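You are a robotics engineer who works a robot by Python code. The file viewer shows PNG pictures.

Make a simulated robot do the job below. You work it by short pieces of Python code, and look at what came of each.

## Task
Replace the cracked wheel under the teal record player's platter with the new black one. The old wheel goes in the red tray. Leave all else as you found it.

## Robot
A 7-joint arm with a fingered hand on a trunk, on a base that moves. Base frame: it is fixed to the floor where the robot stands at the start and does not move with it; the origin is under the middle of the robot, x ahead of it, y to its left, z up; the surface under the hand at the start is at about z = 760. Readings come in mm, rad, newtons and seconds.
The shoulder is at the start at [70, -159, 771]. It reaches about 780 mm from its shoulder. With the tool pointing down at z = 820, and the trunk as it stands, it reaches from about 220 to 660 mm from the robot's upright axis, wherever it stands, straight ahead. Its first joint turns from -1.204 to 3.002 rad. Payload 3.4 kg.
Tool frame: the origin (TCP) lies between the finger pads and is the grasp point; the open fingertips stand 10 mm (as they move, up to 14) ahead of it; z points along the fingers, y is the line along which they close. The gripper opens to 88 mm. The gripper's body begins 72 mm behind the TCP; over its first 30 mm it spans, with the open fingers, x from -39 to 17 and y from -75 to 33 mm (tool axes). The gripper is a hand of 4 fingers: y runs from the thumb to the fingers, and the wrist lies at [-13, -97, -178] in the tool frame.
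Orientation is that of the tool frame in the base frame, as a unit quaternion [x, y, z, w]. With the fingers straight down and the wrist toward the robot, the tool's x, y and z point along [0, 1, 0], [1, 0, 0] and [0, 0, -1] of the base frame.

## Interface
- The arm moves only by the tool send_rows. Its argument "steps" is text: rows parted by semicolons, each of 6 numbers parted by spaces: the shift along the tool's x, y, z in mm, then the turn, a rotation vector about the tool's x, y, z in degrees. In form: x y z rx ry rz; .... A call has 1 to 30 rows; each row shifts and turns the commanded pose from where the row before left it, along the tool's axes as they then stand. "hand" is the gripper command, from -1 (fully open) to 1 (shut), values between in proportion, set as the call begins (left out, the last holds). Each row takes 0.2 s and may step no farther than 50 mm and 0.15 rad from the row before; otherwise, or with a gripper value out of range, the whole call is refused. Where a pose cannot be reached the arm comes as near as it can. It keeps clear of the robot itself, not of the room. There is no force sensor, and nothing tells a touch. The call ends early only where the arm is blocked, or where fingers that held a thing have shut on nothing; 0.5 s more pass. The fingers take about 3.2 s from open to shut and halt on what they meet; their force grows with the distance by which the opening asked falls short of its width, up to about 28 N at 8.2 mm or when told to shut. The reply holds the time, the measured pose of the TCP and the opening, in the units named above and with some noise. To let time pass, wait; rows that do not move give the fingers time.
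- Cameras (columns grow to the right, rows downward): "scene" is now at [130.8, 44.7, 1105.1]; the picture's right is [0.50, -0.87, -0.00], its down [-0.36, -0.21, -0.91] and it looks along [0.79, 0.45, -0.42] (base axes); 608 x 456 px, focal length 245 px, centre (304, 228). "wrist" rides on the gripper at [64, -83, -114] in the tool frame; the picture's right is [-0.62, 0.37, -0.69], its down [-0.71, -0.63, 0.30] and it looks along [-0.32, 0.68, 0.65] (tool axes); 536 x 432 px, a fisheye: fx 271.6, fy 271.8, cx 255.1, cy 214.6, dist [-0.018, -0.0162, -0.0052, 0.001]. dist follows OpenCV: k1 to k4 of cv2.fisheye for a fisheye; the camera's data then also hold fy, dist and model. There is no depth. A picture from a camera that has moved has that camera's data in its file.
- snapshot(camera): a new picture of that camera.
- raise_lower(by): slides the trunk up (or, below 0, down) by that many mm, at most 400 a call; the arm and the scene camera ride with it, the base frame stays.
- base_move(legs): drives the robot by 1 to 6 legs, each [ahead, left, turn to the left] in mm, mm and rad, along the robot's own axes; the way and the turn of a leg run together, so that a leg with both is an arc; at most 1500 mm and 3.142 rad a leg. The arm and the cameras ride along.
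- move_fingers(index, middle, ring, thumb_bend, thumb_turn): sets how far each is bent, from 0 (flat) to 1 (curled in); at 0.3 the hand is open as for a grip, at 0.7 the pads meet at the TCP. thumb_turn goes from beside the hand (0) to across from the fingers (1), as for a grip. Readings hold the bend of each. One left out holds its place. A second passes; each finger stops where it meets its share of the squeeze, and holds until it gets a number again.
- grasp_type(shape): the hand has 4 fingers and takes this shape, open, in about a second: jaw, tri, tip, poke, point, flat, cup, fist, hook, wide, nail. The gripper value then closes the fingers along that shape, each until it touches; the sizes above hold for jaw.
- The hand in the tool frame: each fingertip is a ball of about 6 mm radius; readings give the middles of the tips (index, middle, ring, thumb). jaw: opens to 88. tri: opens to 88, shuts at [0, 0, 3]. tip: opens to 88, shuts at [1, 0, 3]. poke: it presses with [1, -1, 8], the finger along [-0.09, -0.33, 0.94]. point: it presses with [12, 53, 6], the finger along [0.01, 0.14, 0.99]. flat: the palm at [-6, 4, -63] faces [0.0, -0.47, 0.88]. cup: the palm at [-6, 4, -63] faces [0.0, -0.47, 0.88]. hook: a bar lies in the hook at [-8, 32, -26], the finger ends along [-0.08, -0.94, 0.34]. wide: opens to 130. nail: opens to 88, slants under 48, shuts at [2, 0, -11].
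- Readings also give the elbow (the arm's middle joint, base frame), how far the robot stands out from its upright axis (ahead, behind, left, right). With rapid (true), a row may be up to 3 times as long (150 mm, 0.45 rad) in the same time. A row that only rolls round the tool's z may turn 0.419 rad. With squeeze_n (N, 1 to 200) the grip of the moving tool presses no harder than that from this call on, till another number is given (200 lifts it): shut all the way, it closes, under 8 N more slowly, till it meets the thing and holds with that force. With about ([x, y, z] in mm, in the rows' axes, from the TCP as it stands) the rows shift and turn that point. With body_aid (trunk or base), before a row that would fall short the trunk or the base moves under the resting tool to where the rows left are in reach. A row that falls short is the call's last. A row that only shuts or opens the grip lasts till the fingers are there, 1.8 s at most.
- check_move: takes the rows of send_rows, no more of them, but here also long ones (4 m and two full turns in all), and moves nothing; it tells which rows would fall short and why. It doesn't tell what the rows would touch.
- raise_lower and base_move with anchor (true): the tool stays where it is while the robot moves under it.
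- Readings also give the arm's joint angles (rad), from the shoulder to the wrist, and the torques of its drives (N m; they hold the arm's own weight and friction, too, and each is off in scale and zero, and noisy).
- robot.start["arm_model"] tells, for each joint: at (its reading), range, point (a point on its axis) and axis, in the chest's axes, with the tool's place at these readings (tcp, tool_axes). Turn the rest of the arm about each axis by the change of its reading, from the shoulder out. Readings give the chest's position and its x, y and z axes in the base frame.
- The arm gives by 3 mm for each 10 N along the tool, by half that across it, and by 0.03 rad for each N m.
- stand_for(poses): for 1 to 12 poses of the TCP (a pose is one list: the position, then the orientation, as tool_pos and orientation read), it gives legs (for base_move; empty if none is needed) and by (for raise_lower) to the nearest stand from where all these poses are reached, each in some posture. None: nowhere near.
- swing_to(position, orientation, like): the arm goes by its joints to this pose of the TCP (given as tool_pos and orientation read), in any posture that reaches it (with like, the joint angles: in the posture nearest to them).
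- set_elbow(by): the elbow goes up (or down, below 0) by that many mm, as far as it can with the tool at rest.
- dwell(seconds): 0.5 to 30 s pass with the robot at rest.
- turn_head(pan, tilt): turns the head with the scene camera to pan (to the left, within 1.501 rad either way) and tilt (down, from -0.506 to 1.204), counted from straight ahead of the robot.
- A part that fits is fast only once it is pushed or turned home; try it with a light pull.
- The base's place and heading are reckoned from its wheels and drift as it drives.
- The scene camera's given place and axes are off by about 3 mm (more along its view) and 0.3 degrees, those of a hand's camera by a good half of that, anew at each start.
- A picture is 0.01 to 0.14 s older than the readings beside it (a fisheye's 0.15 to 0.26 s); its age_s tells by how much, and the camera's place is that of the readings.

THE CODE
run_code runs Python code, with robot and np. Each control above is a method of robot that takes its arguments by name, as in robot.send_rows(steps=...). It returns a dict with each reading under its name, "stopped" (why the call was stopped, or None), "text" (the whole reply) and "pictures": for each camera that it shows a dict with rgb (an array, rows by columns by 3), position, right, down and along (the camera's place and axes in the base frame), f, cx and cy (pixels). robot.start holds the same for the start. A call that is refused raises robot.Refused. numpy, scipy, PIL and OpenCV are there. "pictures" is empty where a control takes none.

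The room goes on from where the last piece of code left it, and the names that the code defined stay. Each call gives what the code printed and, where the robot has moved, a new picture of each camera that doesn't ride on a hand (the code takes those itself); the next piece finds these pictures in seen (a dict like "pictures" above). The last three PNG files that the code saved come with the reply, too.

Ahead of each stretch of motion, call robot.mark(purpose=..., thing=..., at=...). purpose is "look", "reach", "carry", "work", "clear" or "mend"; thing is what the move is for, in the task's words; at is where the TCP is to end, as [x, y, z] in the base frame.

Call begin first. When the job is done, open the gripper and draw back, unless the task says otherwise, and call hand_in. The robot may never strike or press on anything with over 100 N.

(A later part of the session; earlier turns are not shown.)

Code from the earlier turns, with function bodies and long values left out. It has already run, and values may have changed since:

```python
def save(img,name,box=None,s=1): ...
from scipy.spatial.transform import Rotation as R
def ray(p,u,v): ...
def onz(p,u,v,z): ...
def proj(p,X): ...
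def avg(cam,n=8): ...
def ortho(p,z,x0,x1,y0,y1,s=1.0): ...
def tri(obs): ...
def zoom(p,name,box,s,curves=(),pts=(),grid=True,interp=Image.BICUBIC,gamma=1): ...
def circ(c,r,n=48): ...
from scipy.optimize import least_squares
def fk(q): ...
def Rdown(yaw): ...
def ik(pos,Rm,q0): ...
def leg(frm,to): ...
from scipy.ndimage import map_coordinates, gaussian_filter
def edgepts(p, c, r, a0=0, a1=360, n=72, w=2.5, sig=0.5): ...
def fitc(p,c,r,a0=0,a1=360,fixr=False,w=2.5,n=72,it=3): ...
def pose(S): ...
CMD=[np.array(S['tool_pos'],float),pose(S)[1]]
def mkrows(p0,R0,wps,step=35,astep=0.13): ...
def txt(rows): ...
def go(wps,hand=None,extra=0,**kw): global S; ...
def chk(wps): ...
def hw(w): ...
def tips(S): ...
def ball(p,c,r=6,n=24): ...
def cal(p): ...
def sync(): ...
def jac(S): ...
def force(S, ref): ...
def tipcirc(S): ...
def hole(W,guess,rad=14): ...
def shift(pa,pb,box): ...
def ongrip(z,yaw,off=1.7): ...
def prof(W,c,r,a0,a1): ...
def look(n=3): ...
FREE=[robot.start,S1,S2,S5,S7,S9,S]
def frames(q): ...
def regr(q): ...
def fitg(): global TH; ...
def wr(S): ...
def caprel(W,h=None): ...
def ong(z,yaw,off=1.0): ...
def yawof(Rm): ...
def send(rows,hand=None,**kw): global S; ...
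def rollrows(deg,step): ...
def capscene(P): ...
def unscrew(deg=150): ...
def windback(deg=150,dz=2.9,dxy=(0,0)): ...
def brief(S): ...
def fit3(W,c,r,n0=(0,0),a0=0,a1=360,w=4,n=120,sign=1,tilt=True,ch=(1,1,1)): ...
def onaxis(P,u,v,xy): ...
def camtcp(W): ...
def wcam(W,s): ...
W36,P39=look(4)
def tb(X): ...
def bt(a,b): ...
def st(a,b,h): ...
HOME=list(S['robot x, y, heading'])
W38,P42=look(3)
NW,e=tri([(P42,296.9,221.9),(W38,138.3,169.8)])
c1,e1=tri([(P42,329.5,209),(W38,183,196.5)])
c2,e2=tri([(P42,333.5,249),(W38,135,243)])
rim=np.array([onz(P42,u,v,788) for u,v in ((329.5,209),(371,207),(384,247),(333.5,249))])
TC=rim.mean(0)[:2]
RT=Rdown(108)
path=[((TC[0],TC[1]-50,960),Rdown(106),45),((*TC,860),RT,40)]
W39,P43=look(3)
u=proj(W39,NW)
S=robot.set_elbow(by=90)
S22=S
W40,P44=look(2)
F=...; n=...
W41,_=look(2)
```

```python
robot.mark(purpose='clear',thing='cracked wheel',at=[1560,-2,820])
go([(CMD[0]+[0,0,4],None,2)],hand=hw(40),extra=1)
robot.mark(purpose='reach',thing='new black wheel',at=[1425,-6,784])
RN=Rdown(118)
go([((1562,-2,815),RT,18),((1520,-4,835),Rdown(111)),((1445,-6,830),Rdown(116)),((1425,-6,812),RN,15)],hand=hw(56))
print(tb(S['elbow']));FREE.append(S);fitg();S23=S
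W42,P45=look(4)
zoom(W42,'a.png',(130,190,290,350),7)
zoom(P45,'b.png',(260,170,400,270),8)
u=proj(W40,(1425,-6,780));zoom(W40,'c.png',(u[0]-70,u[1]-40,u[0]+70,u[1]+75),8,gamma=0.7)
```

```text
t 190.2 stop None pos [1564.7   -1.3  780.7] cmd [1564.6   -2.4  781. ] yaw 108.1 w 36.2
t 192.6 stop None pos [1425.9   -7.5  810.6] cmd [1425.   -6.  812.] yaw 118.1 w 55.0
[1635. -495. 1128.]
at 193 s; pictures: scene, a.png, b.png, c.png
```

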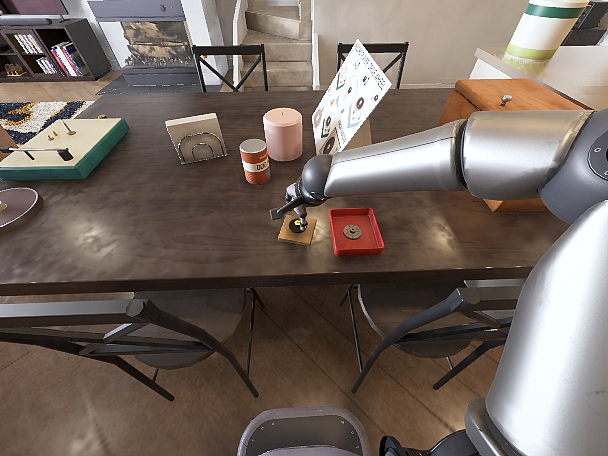

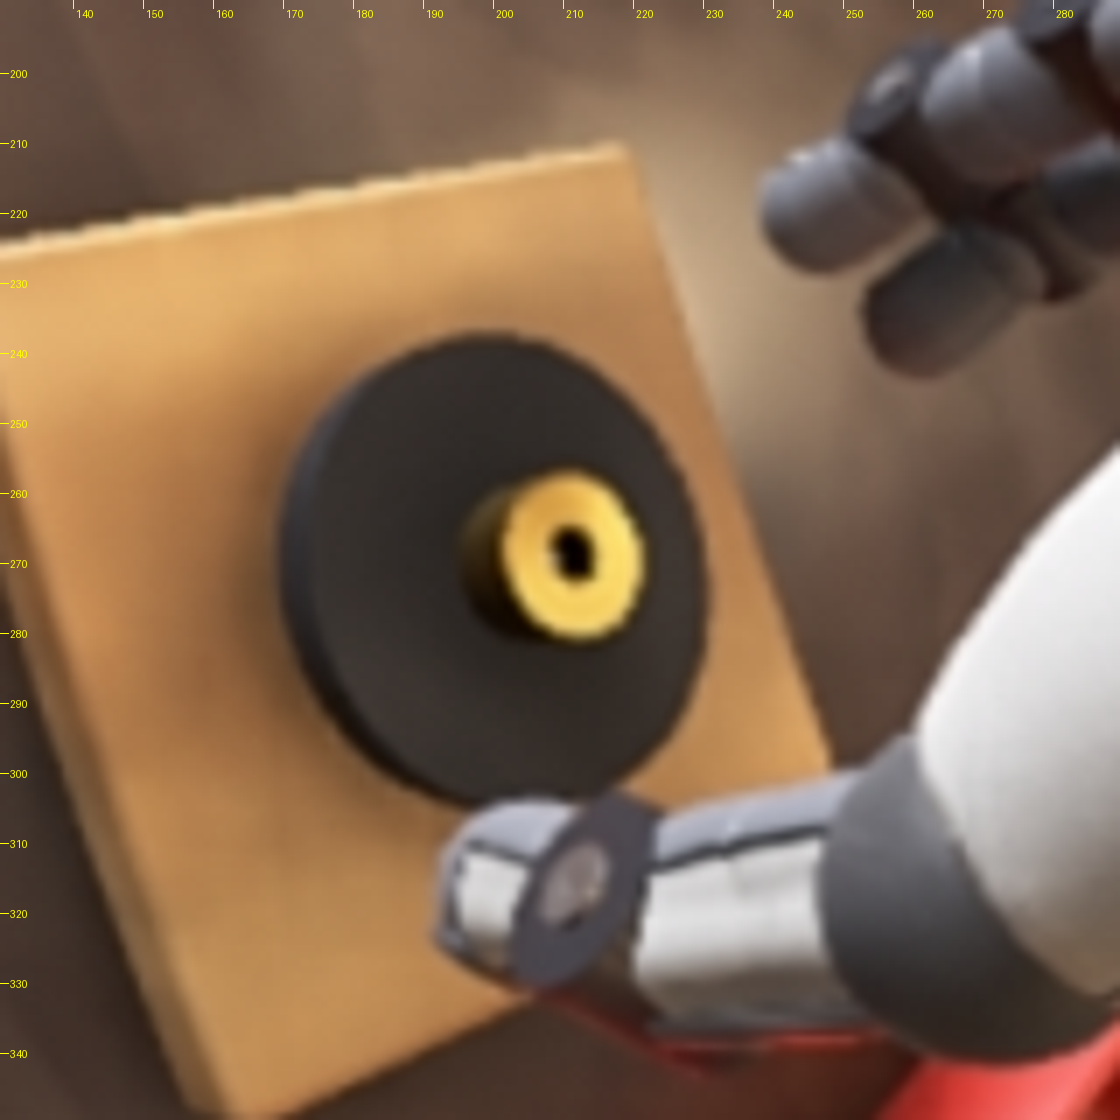

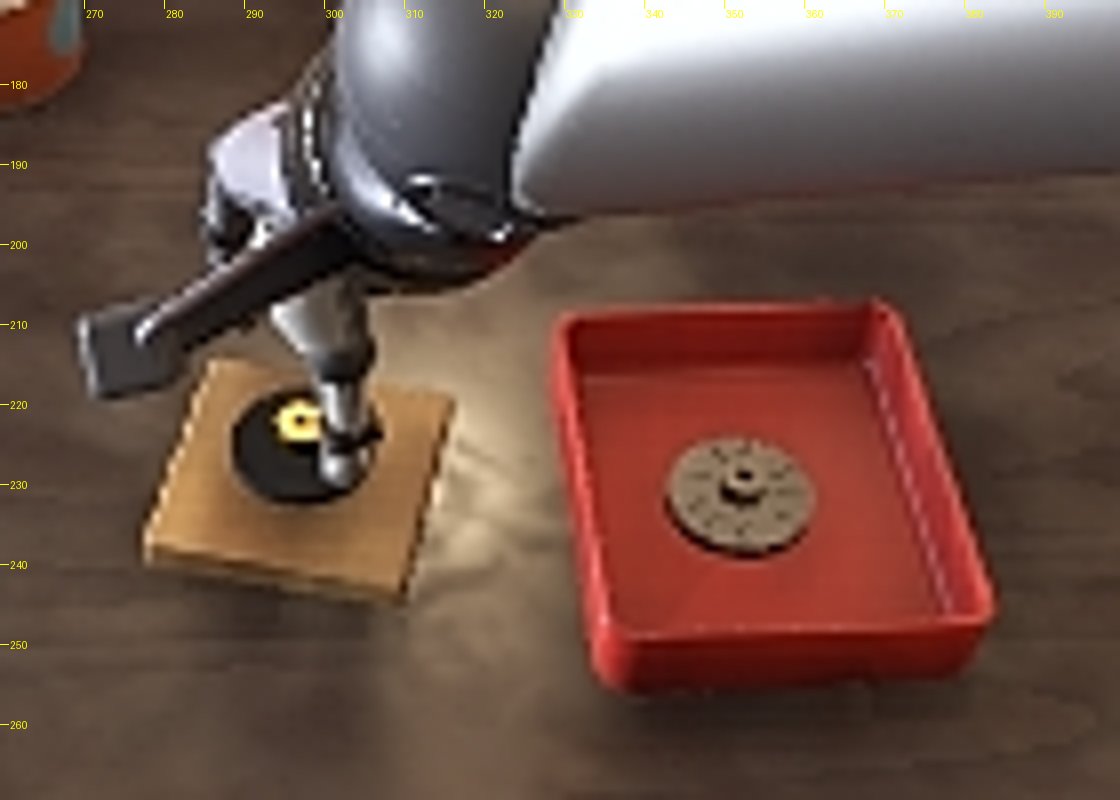

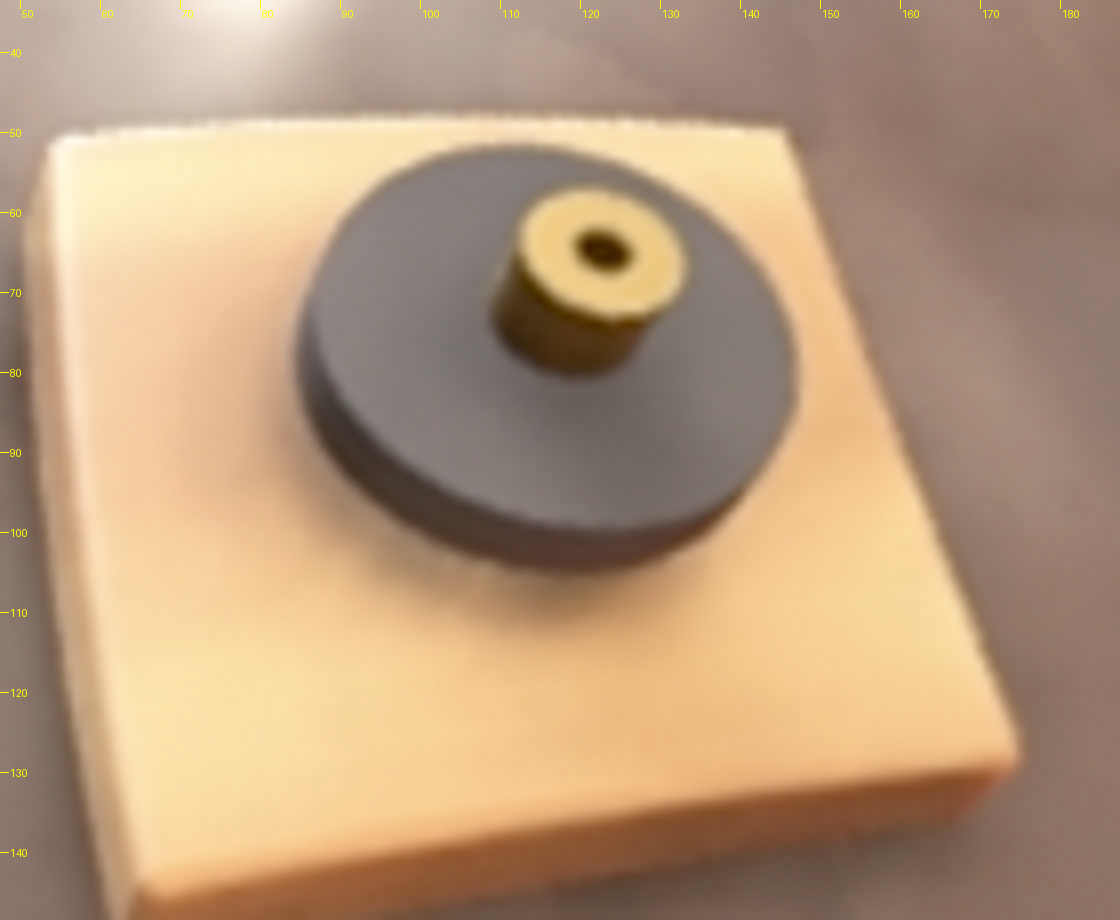

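```python
print('hub top',tri([(W39,90.5,124.4),(W40,123,64.8),(W42,211.4,268.6)]))
print('stand corners',tri([(W39,113,99),(W40,145.5,49.5),(W42,218.8,209.8)]),tri([(W40,65,145.5),(W42,163.5,351)]))
for z in (769,771):
    C=np.array([onz(W40,u,v,z) for u,v in ((54.5,50.5),(145.5,49.5),(174.7,128),(65,145.5))]);print(z,C.mean(0),np.linalg.norm(C-np.roll(C,1,0),axis=1),onaxis(W40,123,64.8,C.mean(0)[:2]))
for z in (778,780):
    k=fitc(W42,onz(W42,202.5,271,z),22,a0=0,a1=165,w=3);print(k,onaxis(W42,211.4,268.6,k[0][:2]))
    print(' bottom',[fitc(W42,(*k[0][:2],z-t),k[1],a0=185,a1=300,w=2,fixr=True)[0] for t in (4,5,6)])
print(fitc(W42,onz(W42,211.4,268.6,788),7.3,w=2),fitc(W42,onz(W42,211.4,268.6,788),2.4,w=1.5))
```

```text
hub top (array([1424.069,   -5.748,  787.456]), [[-0.7, 0.1], [0.1, 0.5], [0.8, -0.5]])
stand corners (array([1387.4  ,   38.686,  765.484]), [[-0.5, -0.3], [-0.4, 0.8], [1.1, -0.4]]) (array([1459.962,  -51.029,  767.045]), [[-0.4, 0.2], [0.3, -0.2]])
769 [1425.412   -7.686  769.   ] [79.53  78.873 79.234 78.848] [1425.67    -7.384  789.655]
771 [1426.975   -9.009  771.   ] [78.342 77.694 78.051 77.67 ] [1427.228   -8.712  791.346]
(array([1424.306,   -5.914,  778.   ]), np.float64(22.549226675672596), np.float64(0.05472271427179898), 72) [1424.196   -5.897  786.638]
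 bottom [array([1424.45 ,   -6.651,  774.   ]), array([1424.464,   -6.143,  773.   ]), array([1424.494,   -5.635,  772.   ])]
(array([1424.095,   -7.275,  780.   ]), np.float64(22.236093535970262), np.float64(0.009209248163607242), 72) [1423.986   -7.258  788.506]
 bottom [array([1424.233,   -7.985,  776.   ]), array([1424.254,   -7.479,  775.   ]), array([1424.279,   -6.97 ,  774.   ])]
(array([1424.229,   -6.846,  788.   ]), np.float64(7.275387402479034), np.float64(0.07440932552701707), 72) (array([1424.106,   -6.804,  788.   ]), np.float64(2.3497277615449024), np.float64(0.09398479722461861), 72)
at 193 s; pictures: none, as the robot has not moved
```

```python
print(camtcp(W42),S['tool_pos'])
def wheelpose(W,tilt=False,zrel=None,c0=None):
    p,Rm=pose(W['S']);y=yawof(Rm)
    hb=fit3(W,c0,7.27,a0=0,a1=357,sign=-1,tilt=False,w=4,ch=(1,1,0))
    return hb
def inhand(W,X): p,Rm=pose(W['S']);return Rm.T@(np.array(X)-p)
rel=inhand(W42,(1424.15,-6.9,788.2));print(rel)
d=RN@np.r_[rel[0],rel[1],0]
go([(CMD[0]+d+[0,0,-20],RN,10),(CMD[0]+d+[0,0,-31.5],RN,6)])
W43,P46=look(4);S24=S;print(force(S,S23),camtcp(W43),S['fingertips'])
h=hole(W43,proj(W43,(1424.15,-6.9,788.2)),5)
k=fitc(W43,onz(W43,*h,788.2),7.3,w=2);print(h,k,inhand(W43,k[0]))
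k=fitc(W43,(*k[0][:2],779.7),22.3,a0=40,a1=165,w=3);print(k,inhand(W43,k[0]))
T=tips(S)
zoom(W43,'a.png',(170,200,300,330),8,[ball(W43,T[i]) for i in (0,1,3)]+[circ(k[0],k[1])])
```

```text
[1425.964   -6.34   811.62 ] [1425.9, -7.5, 810.6]
[ 1.282  1.452 22.393]
t 194.3 stop None pos [1422.5   -4.5  782.7] cmd [1423.2   -5.3  780.5] yaw 118.2 w 55.0
[-1.941  1.229  1.321  0.004 -0.043 -0.005] [1421.417   -5.926  781.878] [[6.7, 34.5, 3.5], [-6.8, 34.2, 3.1], [-21.9, -6.1, -47.2], [0.4, -33.3, 2.8]]
[233.433 277.842] (array([1427.078,  -13.406,  788.2  ]), np.float64(6.820993961995437), np.float64(0.21929037499742332), 36) [ 0.176 -9.991 -5.539]
(array([1430.956,  -17.884,  779.7  ]), np.float64(25.780181032087352), np.float64(0.4934236115482662), 51) [ -1.114 -15.803   2.94 ]
at 194 s; pictures: scene, a.png
```

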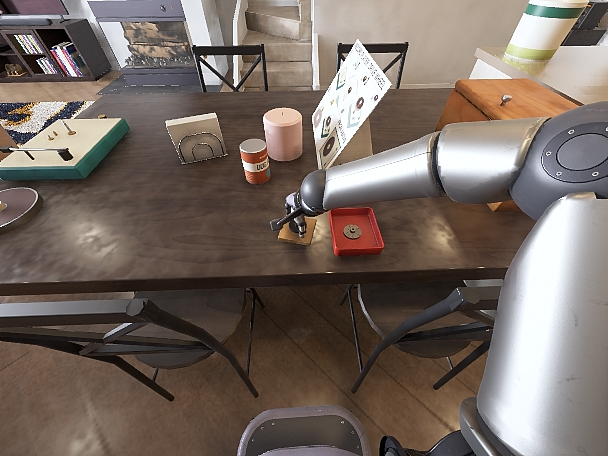

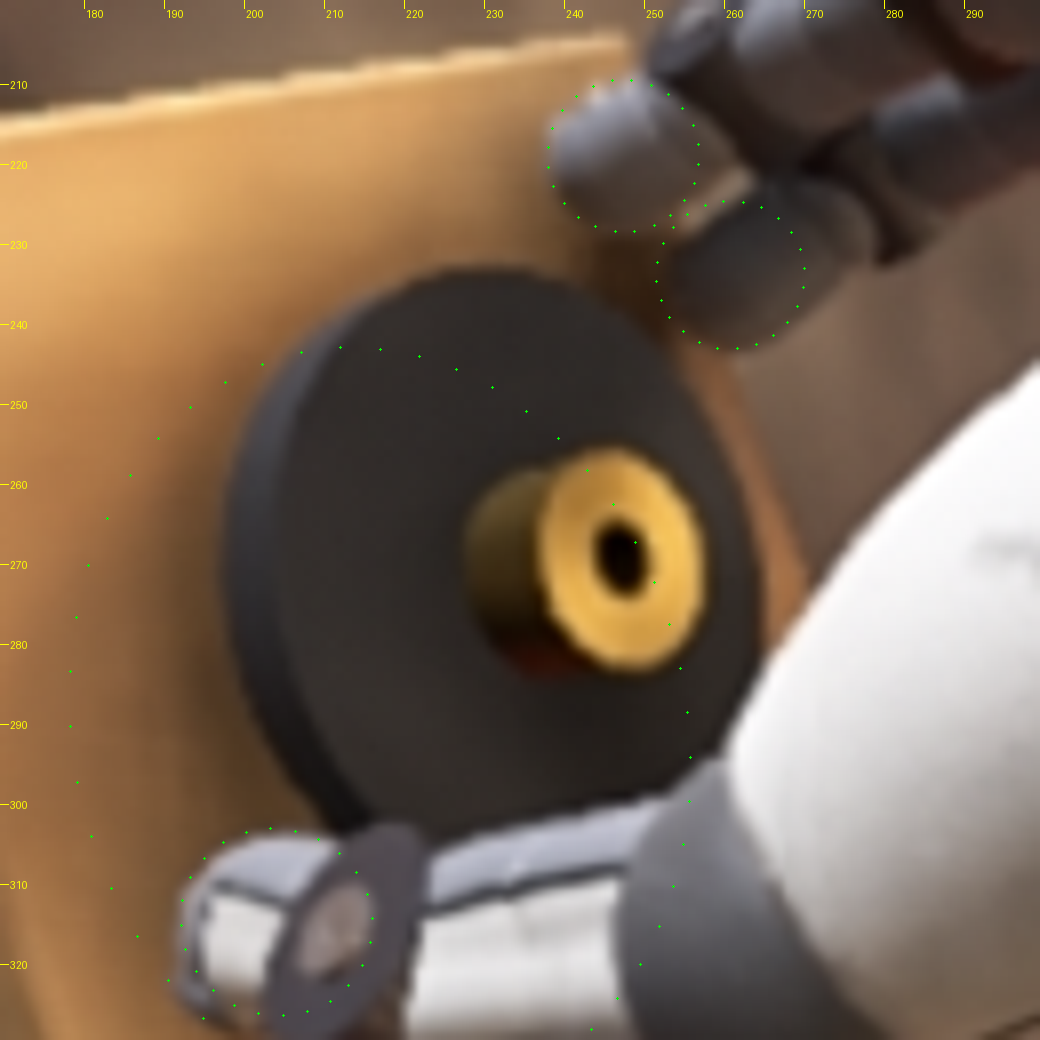

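```python
def fitbody(W,c,circles,n0=(0,0),tilt=True,w=4,fixz=False,its=4):
    # circles: (dz, r, a0, a1, sign, channels); angles in base frame
    x=np.r_[c,n0].astype(float);imgs={}
    for it in range(its):
        Rm=R.from_rotvec([x[3],x[4],0]).as_matrix();OB=[]
        for dz,r,a0,a1,sign,ch in circles:
            if ch not in imgs: imgs[ch]=gaussian_filter(W['rgb'].astype(float)@np.array(ch,float),.5)
            for a in np.radians(np.linspace(a0,a1,max(8,int(np.radians(a1-a0)*r/0.9)))):
                L=lambda a:np.array([r*np.cos(a),r*np.sin(a),dz])
                u=proj(W,x[:3]+Rm@L(a));t=proj(W,x[:3]+Rm@L(a+.01))-proj(W,x[:3]+Rm@L(a-.01));t/=np.linalg.norm(t);nn=np.array([t[1],-t[0]])
                if nn@(u-proj(W,x[:3]+Rm@[0,0,dz]))<0: nn=-nn
                ww=min(w,max(1.8,r*0.8));s=np.linspace(-ww,ww,81);pp=u+s[:,None]*nn
                g=np.gradient(map_coordinates(imgs[ch],[pp[:,1],pp[:,0]],order=3,prefilter=False));g=g*sign if sign else abs(g);i=g.argmax()
                if 1<i<79 and g[i]>0: OB.append(np.r_[L(a),pp[i],nn])
        OB=np.array(OB);x0=x.copy();free=[0,1]+([] if fixz else [2])+([3,4] if tilt else [])
        def f(y):
            z=x0.copy();z[free]=y
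            return ((proj(W,z[:3]+OB[:,:3]@R.from_rotvec([z[3],z[4],0]).as_matrix().T)-OB[:,3:5])*OB[:,5:7]).sum(1)
        s=least_squares(f,x[free],loss='cauchy',f_scale=0.4,x_scale=np.array([1,1,1,.02,.02])[free]);x[free]=s.x
        w=max(2,w*.65)
    return x[:3].round(2),np.degrees(x[3:]).round(2),round(float(np.median(abs(s.fun))),2),len(OB)
def wheelC(y):
    G=(1,1,1);Y=(1,1,0)
    return [(0,7.27,0,355,-1,Y),(0,2.35,0,340,1,Y),(-8.55,22.25,y+25,y+50,1,G),(-8.55,22.25,y-75,y-30,1,G),(-14.05,22.25,y+65,y+145,1,G)]
def wheelfit(W,h,zrel=-7,tilt=True,**kw):
    p,Rm=pose(W['S']);f=fitbody(W,onz(W,*h,p[2]-zrel),wheelC(yawof(Rm)),tilt=tilt,**kw)
    print('wheel',f,'in hand',inhand(W,f[0]),'tilt',(Rm.T@np.r_[f[1],0])[:2]);return f
def wheelcurves(f):
    Rm=R.from_rotvec(np.radians(np.r_[f[1],0])).as_matrix()
    return [f[0]+circ((0,0,dz),r)@Rm.T for dz,r in ((0,7.27),(-8.55,22.25),(-14.05,22.25))]
for t in (False,True):
    wheelfit(W42,(211.4,268.6),22.4,t);f=wheelfit(W43,(247.2,269.3),-6,t)
zoom(W43,'a.png',(170,200,300,330),8,wheelcurves(f))
```

```text
wheel (array([1424.21,   -6.89,  788.06]), array([0., 0.]), 0.1, 128) in hand [ 1.225  1.433 22.533] tilt [0. 0.]
wheel (array([1425.81,   -5.76,  792.01]), array([0., 0.]), 0.15, 122) in hand [-2.329 -2.64  -9.318] tilt [0. 0.]
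wheel (array([1424.21,   -6.85,  787.96]), array([0.16, 0.07]), 0.1, 128) in hand [ 1.206  1.469 22.633] tilt [-0.174 -0.014]
wheel (array([1425.85,   -5.57,  791.73]), array([0.53, 0.18]), 0.1, 121) in hand [-2.454 -2.493 -9.037] tilt [-0.552 -0.092]
at 194 s; pictures: a.png
```

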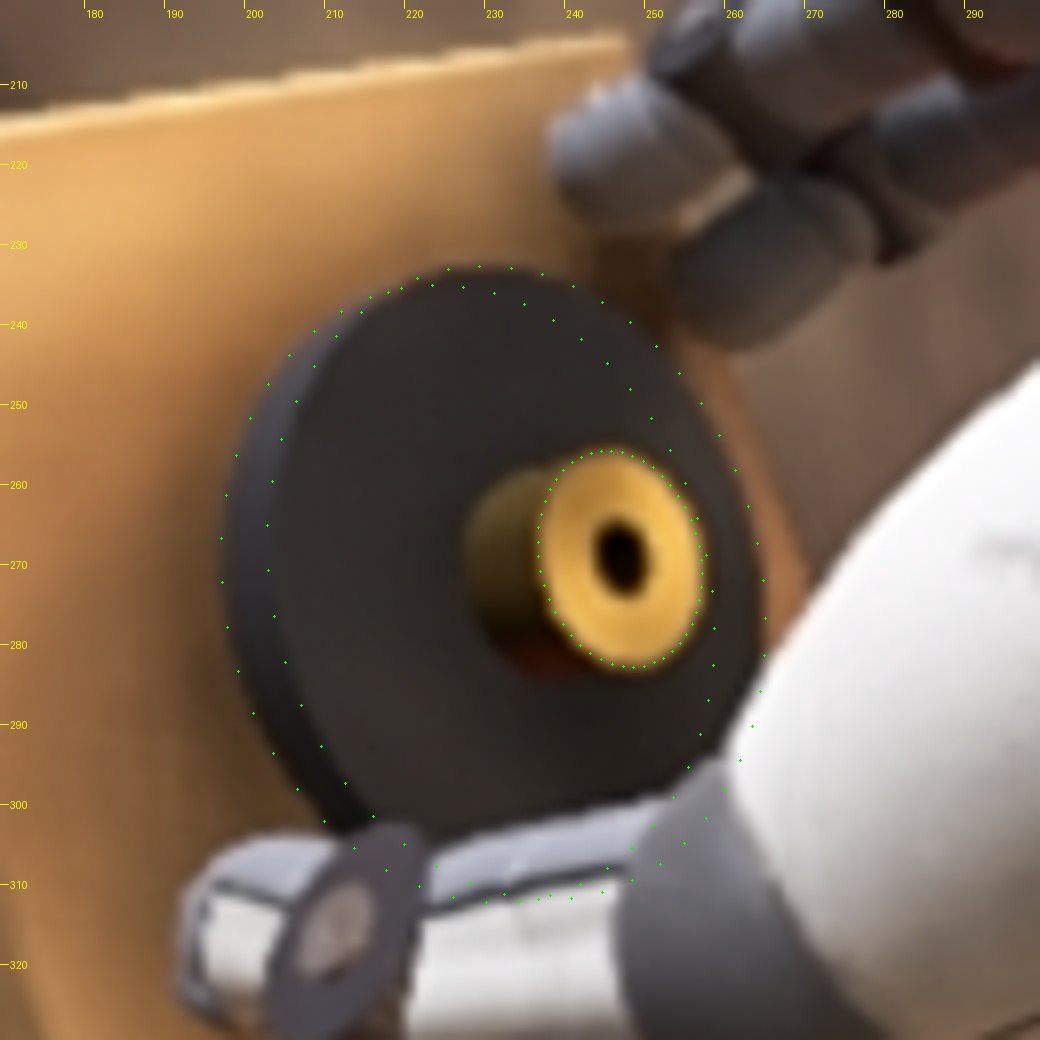

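```python
send([np.array([-2.1,-3.2,-1.2,0,0,0])],hand=hw(50))
W44,_=look(3);f=wheelfit(W44,proj(W44,pose(S)[0]+[0,0,8.2]),-8.2,False,w=6);print(S['fingertips'])
e=inhand(W44,f[0])-[0,0.4,-8.2];print(e)
zoom(W44,'a.png',(170,200,300,330),8,wheelcurves(f))
```

```text
t 195.3 stop None pos [1427.    -6.2  781. ] cmd [1426.5   -7.2  781.7] yaw 118.1 w 41.2
wheel (array([1429.21,  -14.36,  799.8 ]), array([0., 0.]), 0.59, 60) in hand [  1.898  -8.238 -18.8  ] tilt [0. 0.]
[[6.4, 28.2, 2.8], [-6.7, 26.9, 3.0], [-20.9, -4.9, -51.2], [0.8, -24.3, 1.9]]
[  1.898  -8.638 -10.6  ]
at 195 s; pictures: scene, a.png
```

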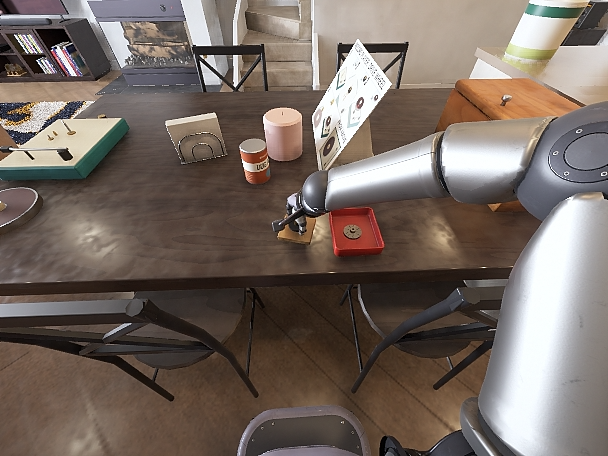

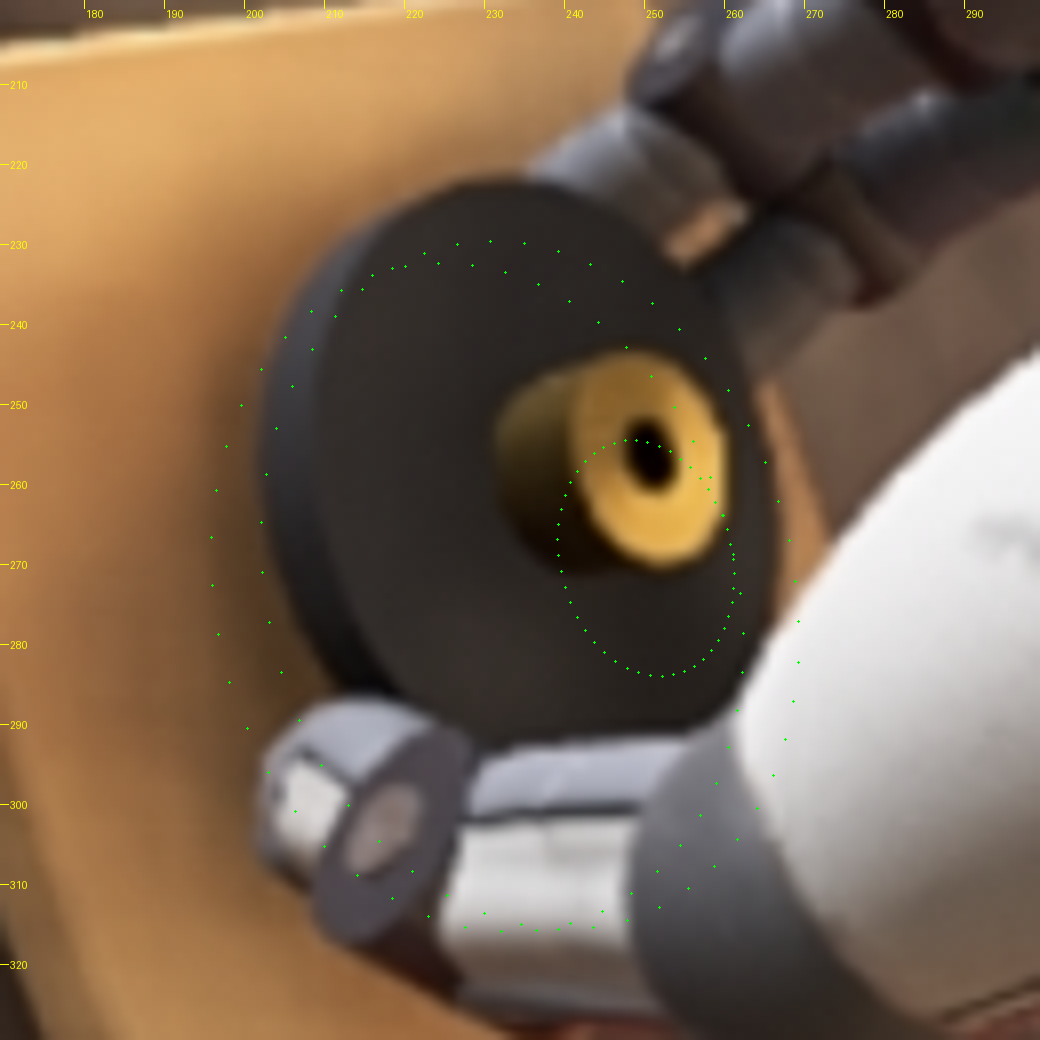

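```python
def hubpix(W,guess=(246,262),rad=22):
    u0,v0=map(int,guess);im=W['rgb'][v0-rad:v0+rad,u0-rad:u0+rad].astype(float)
    m=((im[...,0]-im[...,2])>60)&(im[...,0]>100)
    from scipy.ndimage import label,binary_fill_holes
    L,n=label(m);best=None
    for i in range(1,n+1):
        f=binary_fill_holes(L==i);hl=f&~(L==i)
        if hl.sum()>15: v,u=np.nonzero(hl);best=np.array([u.mean()+u0-rad,v.mean()+v0-rad])
    return best
print(hubpix(W44))
f=wheelfit(W44,(250.6,256.4),-8.2,True,w=5);print(force(S,S24),tipcirc(S))
zoom(W44,'a.png',(170,200,300,330),8,wheelcurves(f)+[ball(W44,t) for t in tips(S)])
zoom(W44,'b.png',(100,160,330,380),5)
```

```text
[250.444 256.044]
wheel (array([1425.06,   -1.68,  790.56]), array([-1.04,  0.06]), 0.14, 122) in hand [-0.42   4.901 -9.56 ] tilt [0.889 0.543]
[ 0.11   0.254 -1.677  0.065  0.011 -0.029] (array([2.378, 2.08 , 2.567]), np.float64(26.427522898106314), array([1423.922,   -5.486,  778.433]))
at 195 s; pictures: a.png, b.png
```

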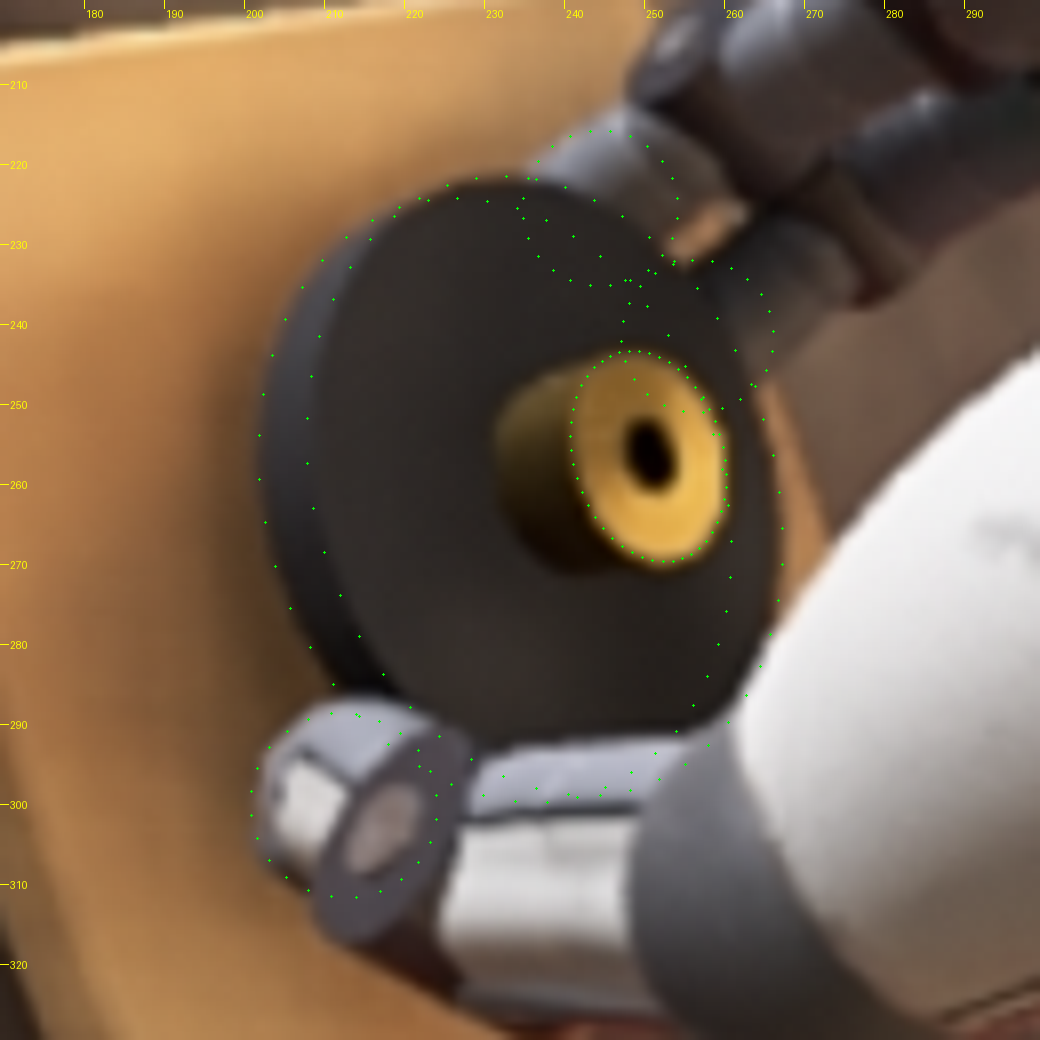

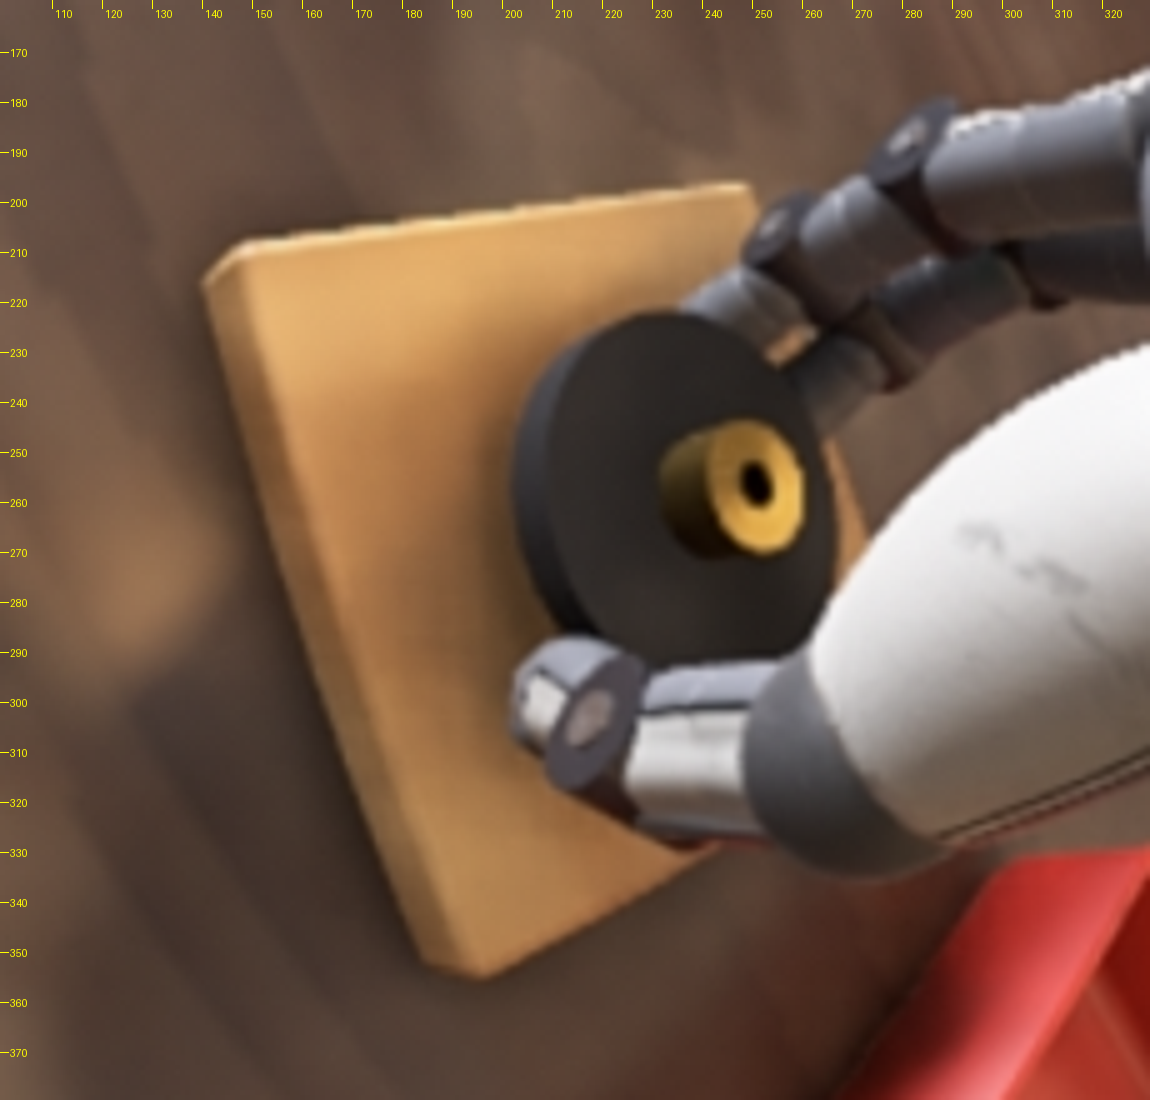

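```python
robot.mark(purpose='carry',thing='new black wheel, to its pin on the player',at=[566,272,822])
c0=CMD[0].copy()
go([(c0+[0,0,12],None,4),(c0+[0,0,50],None,13)],hand=1,squeeze_n=8)
W45,P47=look(3);f=wheelfit(W45,hubpix(W45),-9.5,True,w=4);print(S['fingertips'])
zoom(W45,'a.png',(100,160,330,380),5,wheelcurves(f))
```

```text
t 197.0 stop None pos [1426.4   -7.5  831.2] cmd [1426.5   -7.2  831.7] yaw 118.1 w 37.5
wheel (array([1424.96,   -4.83,  840.06]), array([-0.76, -0.13]), 0.14, 125) in hand [ 0.011  3.034 -8.86 ] tilt [0.732 0.244]
[[7.7, 26.1, 3.3], [-7.5, 24.3, 3.5], [-20.8, -4.3, -54.5], [0.8, -24.3, 1.9]]
at 197 s; pictures: scene, a.png
```

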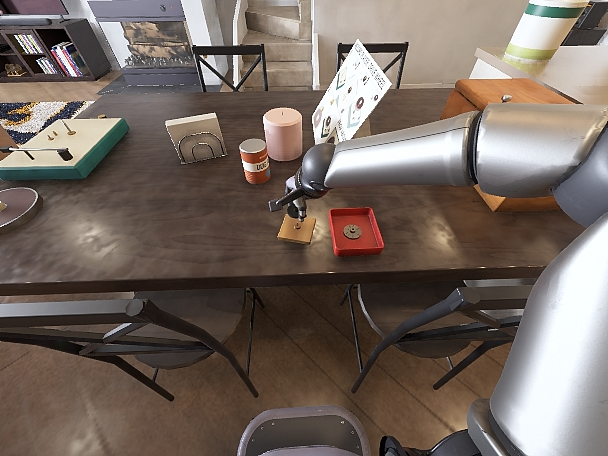

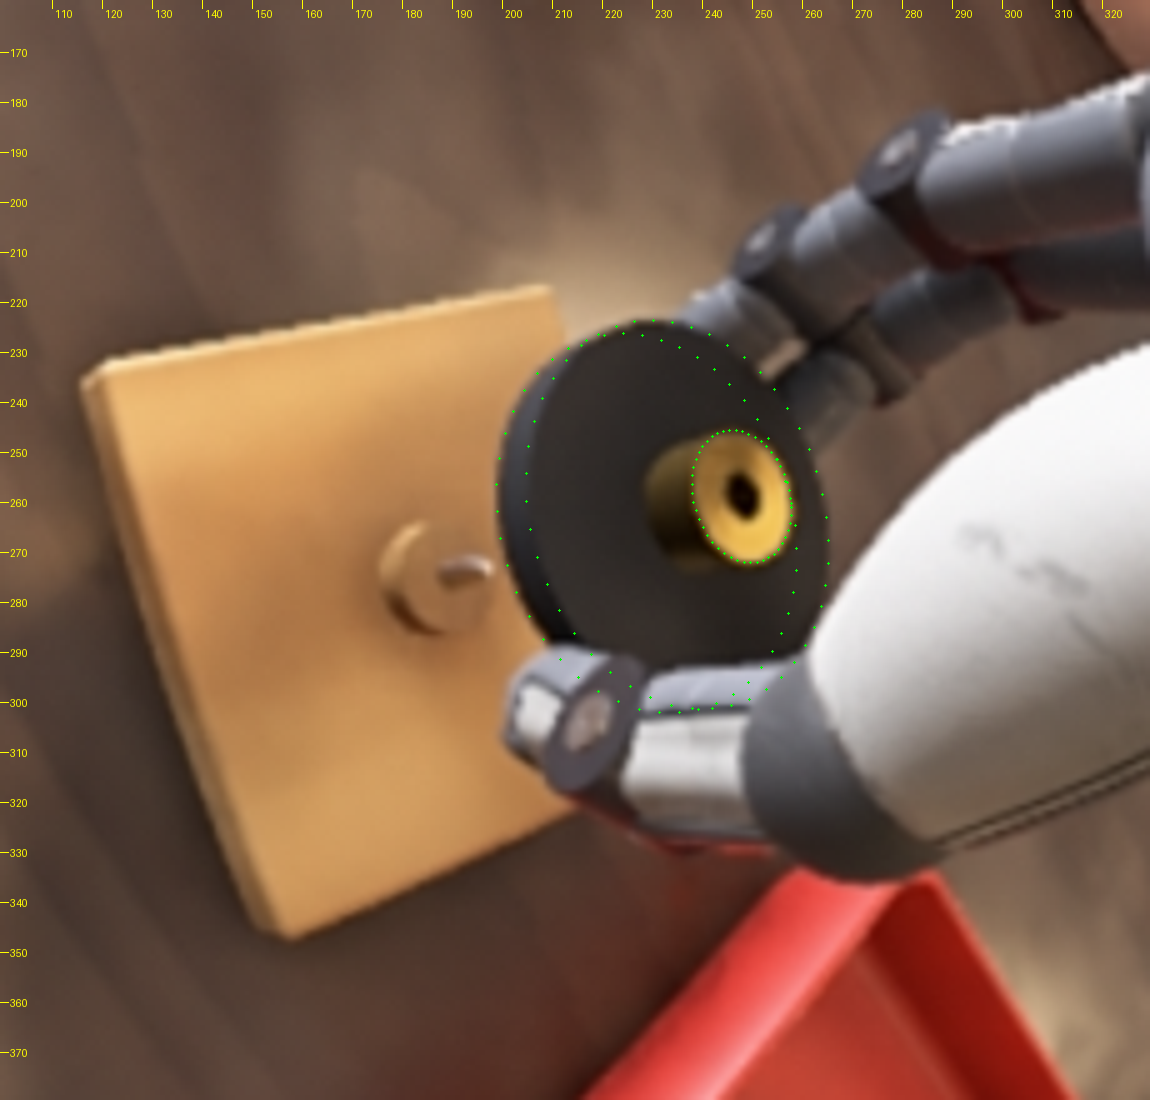

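```python
go([((1440,-35,920),Rdown(115),45),((1492,-131,1040),Rdown(109),45)]);print(tb(S['elbow']),S['stands out'])
way=[list(S['robot x, y, heading']),st(590,-840,np.pi/2),st(150,-400,0),HOME]
legs=[leg(way[i],way[i+1]) for i in range(len(way)-1)];print(legs)
S=robot.base_move(legs=legs);print(S['text'])
S=robot.turn_head(pan=0.0,tilt=0.70)
CMD[0],CMD[1]=pose(S)
W46,P48=look(3);f=wheelfit(W46,hubpix(W46),-9,True,w=4)
zoom(W46,'a.png',(0,0,536,432),2)
```

```text
t 199.0 stop None pos [1492.9 -134.  1040.1] cmd [1492. -131. 1040.] yaw 109.1 w 37.7
[1734. -583. 1131.] [452.0, 252.0, 262.0, 401.0]
[[-74.01633067124028, 815.0659380016949, -0.022203673205103636], [-5.157365559825625e-14, 691.1503837897546, -1.5707963267948966], [55.427071398439665, 585.5213209109496, 0.0050000000000000044]]
time_s: 210.0
tool_pos: [560.6, 250.9, 1039.2]
orientation: [0.572, 0.82, 0.001, 0.001]
width: 38.8
shape: tri
bend: [0.52, 0.53, 1.0, 0.52, 1.0]
fingertips: [[7.9, 26.3, 2.5], [-7.7, 25.0, 2.8], [-21.9, -2.9, -55.0], [-0.1, -23.6, 2.3]]
joint angles: [2.731, 0.754, 1.25, 1.916, -1.159, -1.408, 0.953]
joint torques: [5.62, -2.66, 4.88, -4.44, -0.42, 0.35, 0.23]
elbow: [386.6, -63.7, 1130.5]
trunk travel left (down, up): [-554.0, 286.0]
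robot x, y, heading: [159.5, 231.0, 0.19]
stands out: [453.0, 255.0, 256.0, 399.0]
chest position: [161.4, 230.2, 930.3]
chest axes: [[0.9816, 0.1911, -0.0002], [-0.1911, 0.9816, -0.0002], [0.0002, 0.0003, 1.0]]
head pan, tilt: [-0.051, 0.85]
cut short: leg 2
wheel (array([ 563.8 ,  248.87, 1048.28]), array([-0.16,  0.63]), 0.15, 125) in hand [-0.115  3.166 -9.475] tilt [0.646 0.067]
at 211 s; pictures: scene, a.png
```

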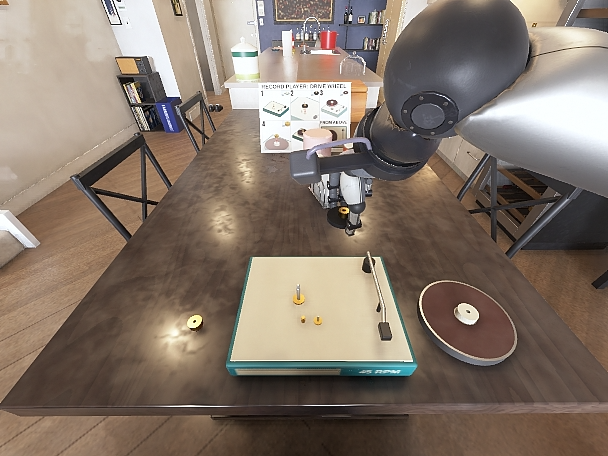

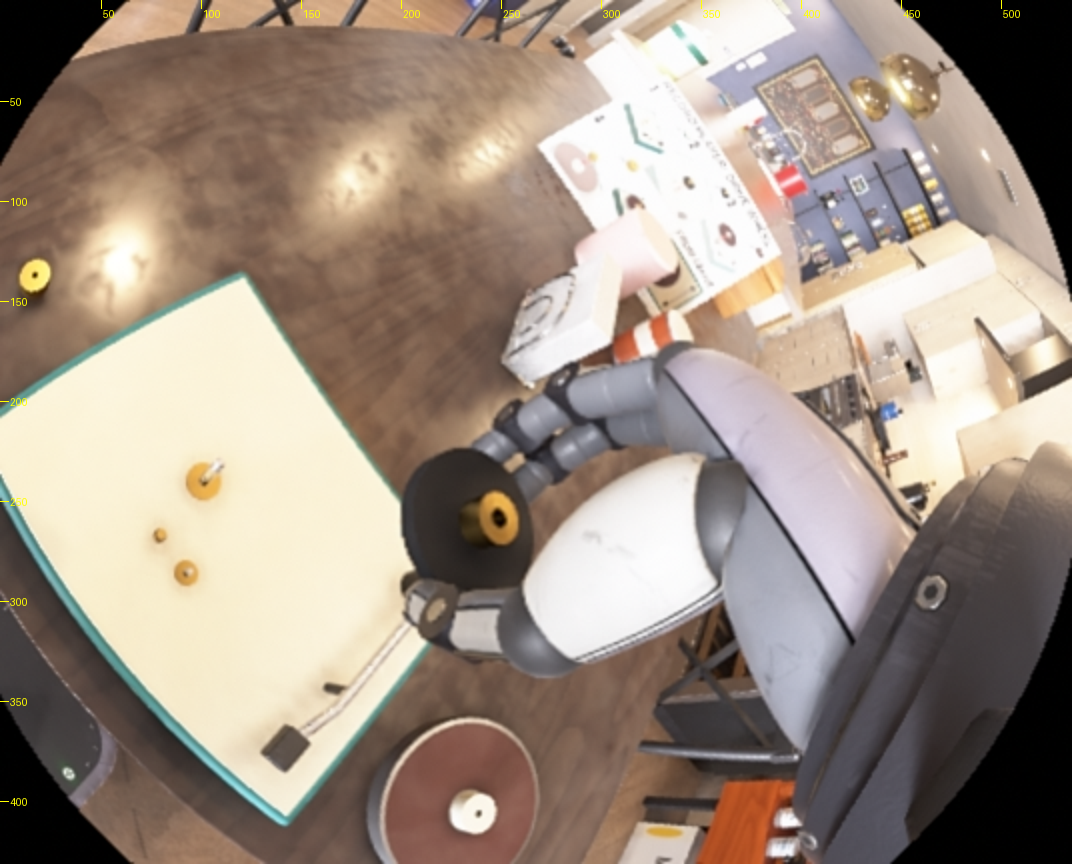

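```python
S=robot.raise_lower(by=-100.5);CMD[0],CMD[1]=pose(S);brief(S);print(S['chest position'])
W47,P49=look(4)
for P,(a,b) in ((P39,((283.8,257.8),(303.9,278.6))),(P48,((298.8,300.3),(318.5,321.5)))):
    k=fitc(P,onz(P,*a,814),12,a0=-100,a1=100,w=1.5);k2=fitc(P,onz(P,*b,814),8.5,a0=-100,a1=100,w=1.5);print(k,k2,k2[0]-k[0])
SP=k[0].copy();PIN=k2[0].copy()
u=proj(P49,PIN);zoom(P49,'a.png',(u[0]-45,u[1]-55,u[0]+35,u[1]+20),14,[circ(SP,12),circ(PIN,8.5)])
zoom(W47,'b.png',(90,160,280,330),6,[circ(SP,12),circ(PIN,8.5)])
```

```text
t 213.0 stop None pos [560.6 250.3 939.2] cmd [560.6 250.3 939.2] yaw 20.2 w 38.8
[161.8, 229.5, 831.1]
(array([605.616, 314.114, 814.   ]), np.float64(11.91007226287084), np.float64(0.18435433879685625), 63) (array([564.911, 271.194, 814.   ]), np.float64(7.660989644643163), np.float64(0.108898868921814), 50) [-40.705 -42.92    0.   ]
(array([569.599, 316.513, 814.   ]), np.float64(11.256031829602481), np.float64(0.6220233228697749), 40) (array([533.892, 271.649, 814.   ]), np.float64(7.81872709036757), np.float64(0.18173137647794313), 56) [-35.707 -44.863   0.   ]
at 213 s; pictures: scene, a.png, b.png
```

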